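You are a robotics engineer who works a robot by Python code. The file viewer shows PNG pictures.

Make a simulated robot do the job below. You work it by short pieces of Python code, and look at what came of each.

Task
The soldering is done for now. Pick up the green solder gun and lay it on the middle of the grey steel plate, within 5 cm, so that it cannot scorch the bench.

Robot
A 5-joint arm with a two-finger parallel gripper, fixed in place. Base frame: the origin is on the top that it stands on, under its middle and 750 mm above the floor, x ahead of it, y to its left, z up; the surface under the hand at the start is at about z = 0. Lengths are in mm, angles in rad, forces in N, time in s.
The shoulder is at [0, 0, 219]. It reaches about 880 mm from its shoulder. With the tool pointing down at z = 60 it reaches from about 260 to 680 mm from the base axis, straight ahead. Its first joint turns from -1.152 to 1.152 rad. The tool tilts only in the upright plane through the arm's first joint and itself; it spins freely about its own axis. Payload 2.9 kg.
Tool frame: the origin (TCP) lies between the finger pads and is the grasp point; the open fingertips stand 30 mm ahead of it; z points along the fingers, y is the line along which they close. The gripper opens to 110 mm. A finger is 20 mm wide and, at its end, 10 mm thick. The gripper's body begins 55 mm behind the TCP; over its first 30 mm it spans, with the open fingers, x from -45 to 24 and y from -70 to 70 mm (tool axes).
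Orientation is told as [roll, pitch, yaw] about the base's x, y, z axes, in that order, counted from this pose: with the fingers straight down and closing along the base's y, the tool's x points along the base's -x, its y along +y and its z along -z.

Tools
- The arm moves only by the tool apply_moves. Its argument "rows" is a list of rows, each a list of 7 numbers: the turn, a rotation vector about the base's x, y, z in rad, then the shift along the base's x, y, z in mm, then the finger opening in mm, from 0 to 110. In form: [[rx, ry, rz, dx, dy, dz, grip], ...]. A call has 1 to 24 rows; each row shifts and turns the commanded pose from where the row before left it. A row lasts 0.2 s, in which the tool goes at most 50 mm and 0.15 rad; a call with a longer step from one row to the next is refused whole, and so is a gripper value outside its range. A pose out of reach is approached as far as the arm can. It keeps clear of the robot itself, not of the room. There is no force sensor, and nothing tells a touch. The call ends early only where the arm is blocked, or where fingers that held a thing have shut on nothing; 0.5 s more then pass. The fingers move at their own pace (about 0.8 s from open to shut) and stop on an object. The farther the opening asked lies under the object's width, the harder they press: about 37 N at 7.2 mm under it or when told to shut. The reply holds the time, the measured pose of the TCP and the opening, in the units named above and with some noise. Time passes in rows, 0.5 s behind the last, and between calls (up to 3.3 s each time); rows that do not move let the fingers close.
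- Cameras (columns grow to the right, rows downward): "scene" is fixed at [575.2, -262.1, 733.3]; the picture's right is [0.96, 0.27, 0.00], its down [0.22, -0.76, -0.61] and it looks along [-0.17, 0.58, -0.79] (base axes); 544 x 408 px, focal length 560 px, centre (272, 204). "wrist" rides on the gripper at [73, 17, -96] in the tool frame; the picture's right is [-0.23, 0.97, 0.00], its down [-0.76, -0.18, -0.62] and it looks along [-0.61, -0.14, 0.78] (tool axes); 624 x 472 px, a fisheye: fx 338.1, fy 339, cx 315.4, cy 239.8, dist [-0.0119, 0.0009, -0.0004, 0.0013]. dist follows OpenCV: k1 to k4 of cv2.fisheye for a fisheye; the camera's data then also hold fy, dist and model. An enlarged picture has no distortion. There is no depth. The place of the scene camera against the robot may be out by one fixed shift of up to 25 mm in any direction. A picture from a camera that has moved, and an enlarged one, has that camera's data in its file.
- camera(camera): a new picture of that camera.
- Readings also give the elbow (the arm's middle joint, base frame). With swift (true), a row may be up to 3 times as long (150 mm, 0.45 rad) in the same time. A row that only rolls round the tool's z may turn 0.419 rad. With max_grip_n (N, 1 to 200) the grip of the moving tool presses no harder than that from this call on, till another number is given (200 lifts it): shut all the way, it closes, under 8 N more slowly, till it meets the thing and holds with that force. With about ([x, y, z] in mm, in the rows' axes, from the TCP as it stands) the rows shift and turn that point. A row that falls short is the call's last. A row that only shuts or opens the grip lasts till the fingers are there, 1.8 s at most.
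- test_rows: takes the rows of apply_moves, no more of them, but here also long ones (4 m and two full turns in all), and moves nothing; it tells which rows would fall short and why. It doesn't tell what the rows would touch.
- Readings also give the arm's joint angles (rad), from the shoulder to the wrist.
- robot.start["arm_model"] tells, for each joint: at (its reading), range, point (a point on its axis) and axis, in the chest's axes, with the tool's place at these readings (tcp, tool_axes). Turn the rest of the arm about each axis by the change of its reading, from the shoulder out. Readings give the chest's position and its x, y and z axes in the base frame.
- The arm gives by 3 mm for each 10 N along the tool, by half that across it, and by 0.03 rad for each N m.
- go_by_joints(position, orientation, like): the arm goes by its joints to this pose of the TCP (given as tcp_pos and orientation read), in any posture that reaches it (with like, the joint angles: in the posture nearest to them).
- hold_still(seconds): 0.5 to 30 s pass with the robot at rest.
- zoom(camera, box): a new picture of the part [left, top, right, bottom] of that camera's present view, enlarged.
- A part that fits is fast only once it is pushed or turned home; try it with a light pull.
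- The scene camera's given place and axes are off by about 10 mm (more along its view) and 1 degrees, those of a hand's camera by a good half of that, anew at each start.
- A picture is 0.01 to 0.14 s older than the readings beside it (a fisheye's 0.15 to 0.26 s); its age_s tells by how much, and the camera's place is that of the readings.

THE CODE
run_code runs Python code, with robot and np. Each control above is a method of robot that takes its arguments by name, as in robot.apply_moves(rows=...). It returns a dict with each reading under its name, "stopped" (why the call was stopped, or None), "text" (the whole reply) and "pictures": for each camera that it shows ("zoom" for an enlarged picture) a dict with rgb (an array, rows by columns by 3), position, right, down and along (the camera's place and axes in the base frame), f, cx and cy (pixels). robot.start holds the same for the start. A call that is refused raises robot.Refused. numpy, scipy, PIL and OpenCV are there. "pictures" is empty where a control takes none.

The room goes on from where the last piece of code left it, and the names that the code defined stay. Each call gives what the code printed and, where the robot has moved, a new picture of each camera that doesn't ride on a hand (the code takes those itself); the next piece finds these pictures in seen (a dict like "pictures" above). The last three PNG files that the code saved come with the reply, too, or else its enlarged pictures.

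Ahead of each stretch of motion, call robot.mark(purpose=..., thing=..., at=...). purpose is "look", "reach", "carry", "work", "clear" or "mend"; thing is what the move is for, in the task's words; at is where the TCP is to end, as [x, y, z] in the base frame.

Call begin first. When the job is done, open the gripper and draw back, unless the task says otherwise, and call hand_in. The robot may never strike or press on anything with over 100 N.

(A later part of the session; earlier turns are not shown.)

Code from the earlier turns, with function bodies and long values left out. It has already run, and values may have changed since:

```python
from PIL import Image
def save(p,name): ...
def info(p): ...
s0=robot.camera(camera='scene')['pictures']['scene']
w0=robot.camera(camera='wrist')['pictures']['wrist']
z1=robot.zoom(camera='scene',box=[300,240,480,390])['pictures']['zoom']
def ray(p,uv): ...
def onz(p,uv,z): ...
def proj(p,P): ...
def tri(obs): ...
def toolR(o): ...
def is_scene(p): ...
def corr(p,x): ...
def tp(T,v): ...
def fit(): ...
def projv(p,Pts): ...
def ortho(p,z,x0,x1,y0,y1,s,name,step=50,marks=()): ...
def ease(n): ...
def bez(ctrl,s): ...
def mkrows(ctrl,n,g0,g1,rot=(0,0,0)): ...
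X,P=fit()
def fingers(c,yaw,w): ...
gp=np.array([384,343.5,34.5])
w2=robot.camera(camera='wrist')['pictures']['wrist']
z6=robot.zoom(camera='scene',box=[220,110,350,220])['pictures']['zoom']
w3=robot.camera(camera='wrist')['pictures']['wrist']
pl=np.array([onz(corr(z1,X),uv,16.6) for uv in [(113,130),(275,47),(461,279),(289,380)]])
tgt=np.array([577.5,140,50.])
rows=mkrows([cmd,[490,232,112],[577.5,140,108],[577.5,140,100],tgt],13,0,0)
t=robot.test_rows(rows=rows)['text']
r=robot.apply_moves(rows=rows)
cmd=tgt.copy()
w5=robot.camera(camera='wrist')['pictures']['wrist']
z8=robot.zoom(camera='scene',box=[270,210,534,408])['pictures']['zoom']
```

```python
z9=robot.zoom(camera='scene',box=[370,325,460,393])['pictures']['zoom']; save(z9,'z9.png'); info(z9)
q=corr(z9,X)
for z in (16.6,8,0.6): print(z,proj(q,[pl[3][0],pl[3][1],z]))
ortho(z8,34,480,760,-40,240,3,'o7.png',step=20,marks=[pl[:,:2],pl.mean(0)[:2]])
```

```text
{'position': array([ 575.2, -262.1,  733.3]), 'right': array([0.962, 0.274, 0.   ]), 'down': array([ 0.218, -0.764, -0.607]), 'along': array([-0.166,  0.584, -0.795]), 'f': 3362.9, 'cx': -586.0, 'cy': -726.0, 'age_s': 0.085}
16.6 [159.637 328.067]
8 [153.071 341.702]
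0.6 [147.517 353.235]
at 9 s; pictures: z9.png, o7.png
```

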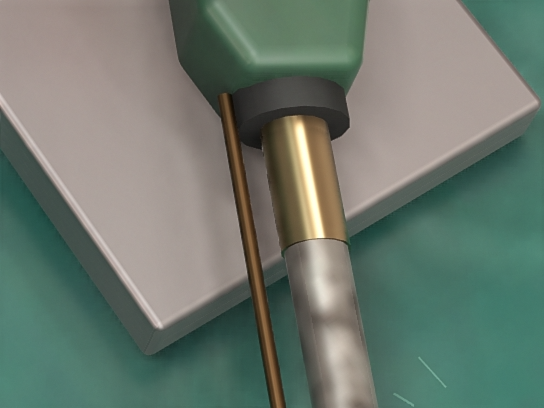

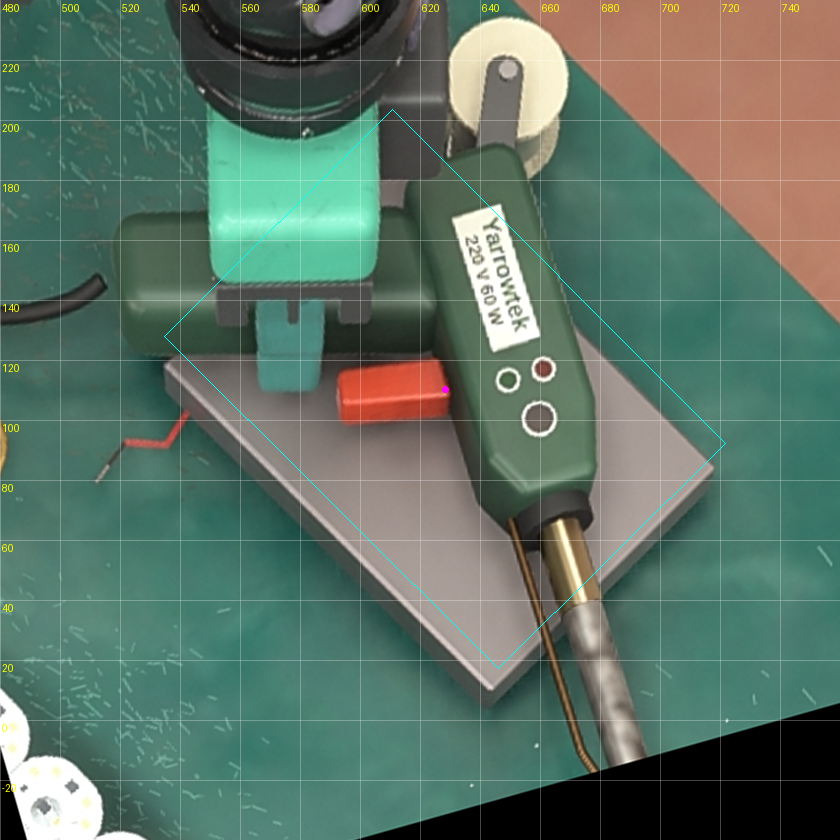

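```python
end=np.array([576.5,140,200.])
robot.mark(purpose='clear',thing='green solder gun',at=end.tolist())
r=robot.apply_moves(rows=[[0,0,0,0,0,0,70]]+mkrows([cmd,end],6,70,70)); print(r['text']); cmd=end.copy()
w6=robot.camera(camera='wrist')['pictures']['wrist']; save(w6,'w6.png')
z10=robot.zoom(camera='scene',box=[270,210,534,408])['pictures']['zoom']; save(z10,'z10.png')
zw6=robot.zoom(camera='wrist',box=[170,0,470,260])['pictures']['zoom']; save(zw6,'zw6.png')
```

```text
t: 11.1
tcp_pos: [576.6, 138.5, 199.6]
orientation: [0.0, -0.003, 0.019]
width: 70.0
joint angles: [-0.237, 0.757, 0.0, 1.031, 0.0, 1.351, 0.218]
elbow: [246.4, 60.1, 445.5]
joints allow a turn about the tool's z of: [2.793, -3.142]
chest position: [0.3, 0.6, 219.5]
chest axes: [[1.0, 0.0, 0.0], [0.0, 1.0, 0.0], [0.0, 0.0, 1.0]]
at 11 s; pictures: scene, w6.png, z10.png, zw6.png
```

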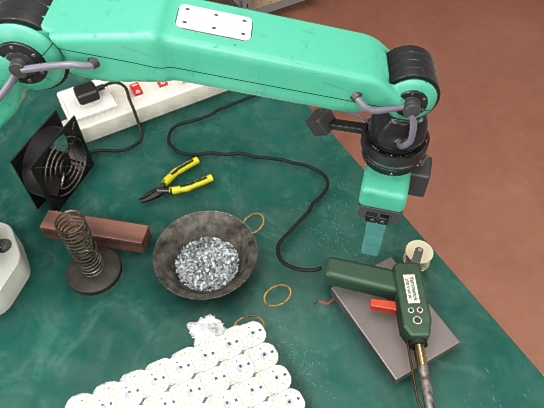

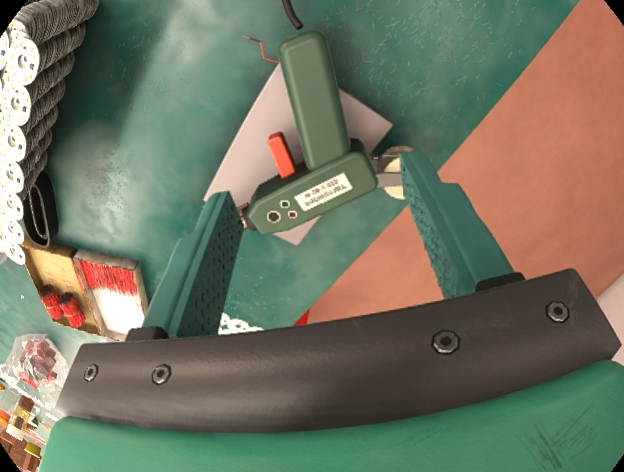

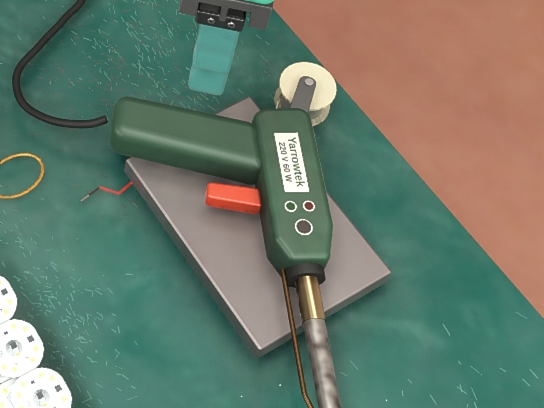

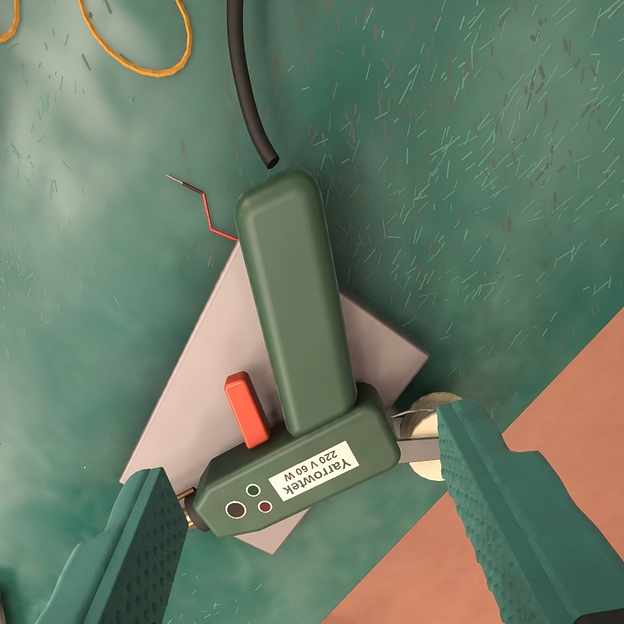

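```python
new={}
for k,(a,b) in {'big':((304,227.5),(235,509.5)),'green':((290.5,206),(253.5,490.5)),'red':((309,206),(265,507)),'lab1':((274,134),(345.5,441)),'cord':((106,120),(273,164))}.items():
    Q,e=tri([(corr(z10,X),a),(corr(zw6,X),b)]); new[k]=Q; print(k,Q.round(1),e,(Q-P[k]).round(1))
sh=np.mean([new[k]-P[k] for k in new],0)
for n,c in {'mass est':(436,330),'body':(458,325),'outline box':(429,279)}.items(): print(n,np.linalg.norm(np.array(c)+sh[:2]-pl.mean(0)[:2]).round(1))
tip=P['tip']+sh; print('tip',tip)
ortho(w0,0,500,850,-200,220,2,'o8.png',marks=[tip[:2]])
ortho(w5,0,500,850,-200,220,2,'o9.png',marks=[tip[:2]])
s1=robot.camera(camera='scene')['pictures']['scene']
Image.fromarray(np.hstack([s0['rgb'],s1['rgb']])).save('cmp.png')
```

```text
big [657.6  88.9  56.7] [0.5, 0.5] [ 191.4 -203.1   22.5]
green [647.4 101.7  57.3] [0.9, 0.9] [ 191.3 -202.6   23.1]
red [659.  105.   57.2] [0.8, 0.8] [ 191.3 -202.8   22.9]
lab1 [629.7 153.2  56.9] [1.1, 1.1] [ 191.4 -203.6   22.5]
cord [515.6 144.5  36.2] [1.1, 1.1] [ 192.9 -203.3   21.3]
mass est 16.9
body 24.3
outline box 35.0
tip [697.185 -40.047  40.072]
at 11 s; pictures: o8.png, o9.png, cmp.png
```

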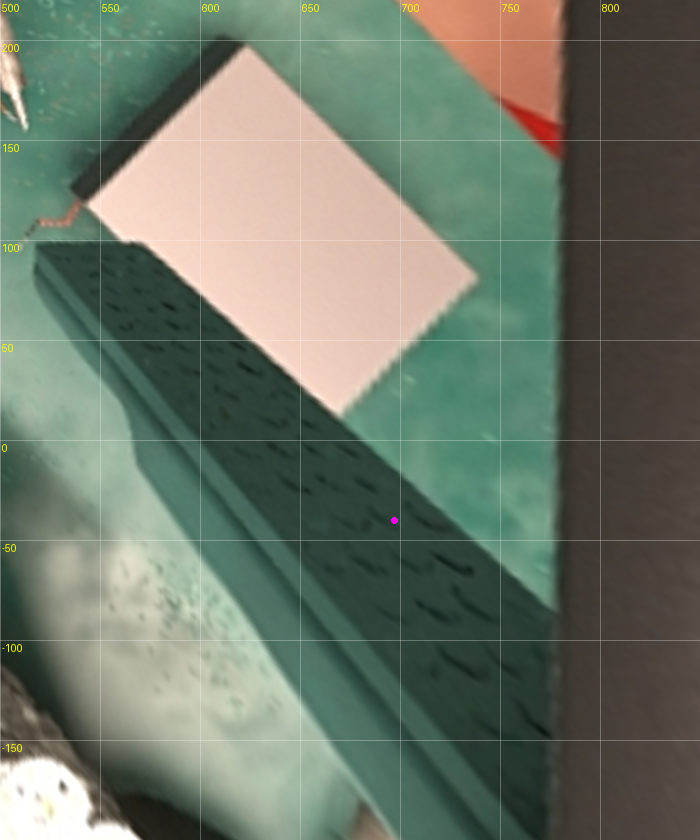

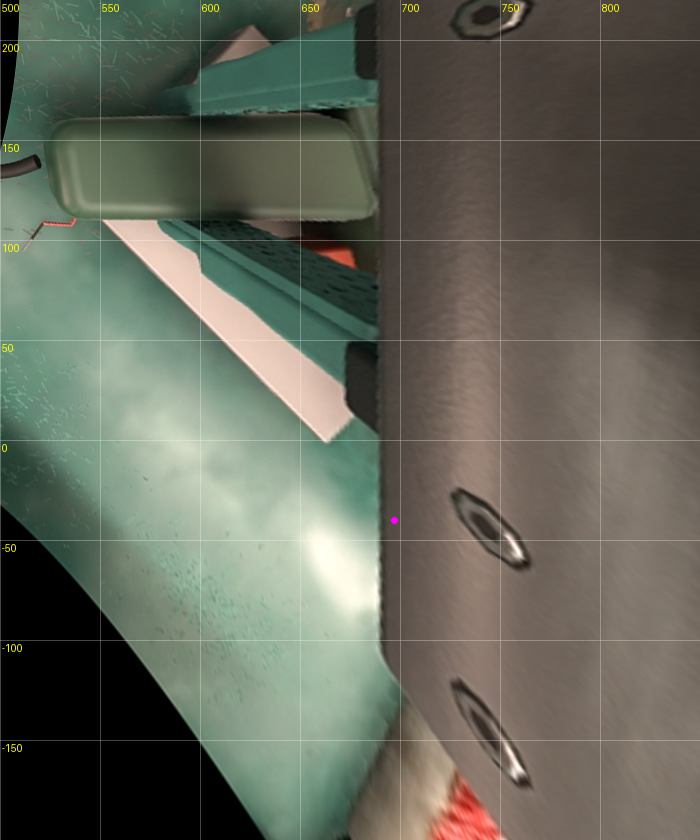

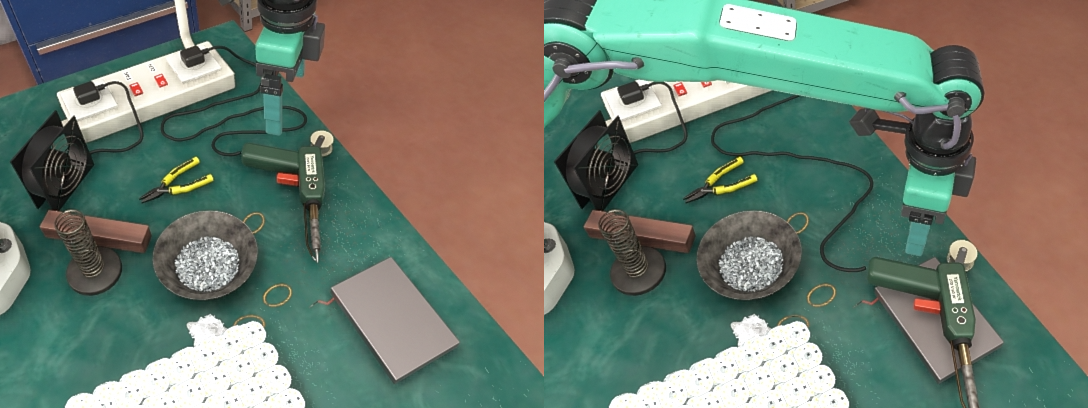

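Request:
hand_in()

```text
Handed in.
```

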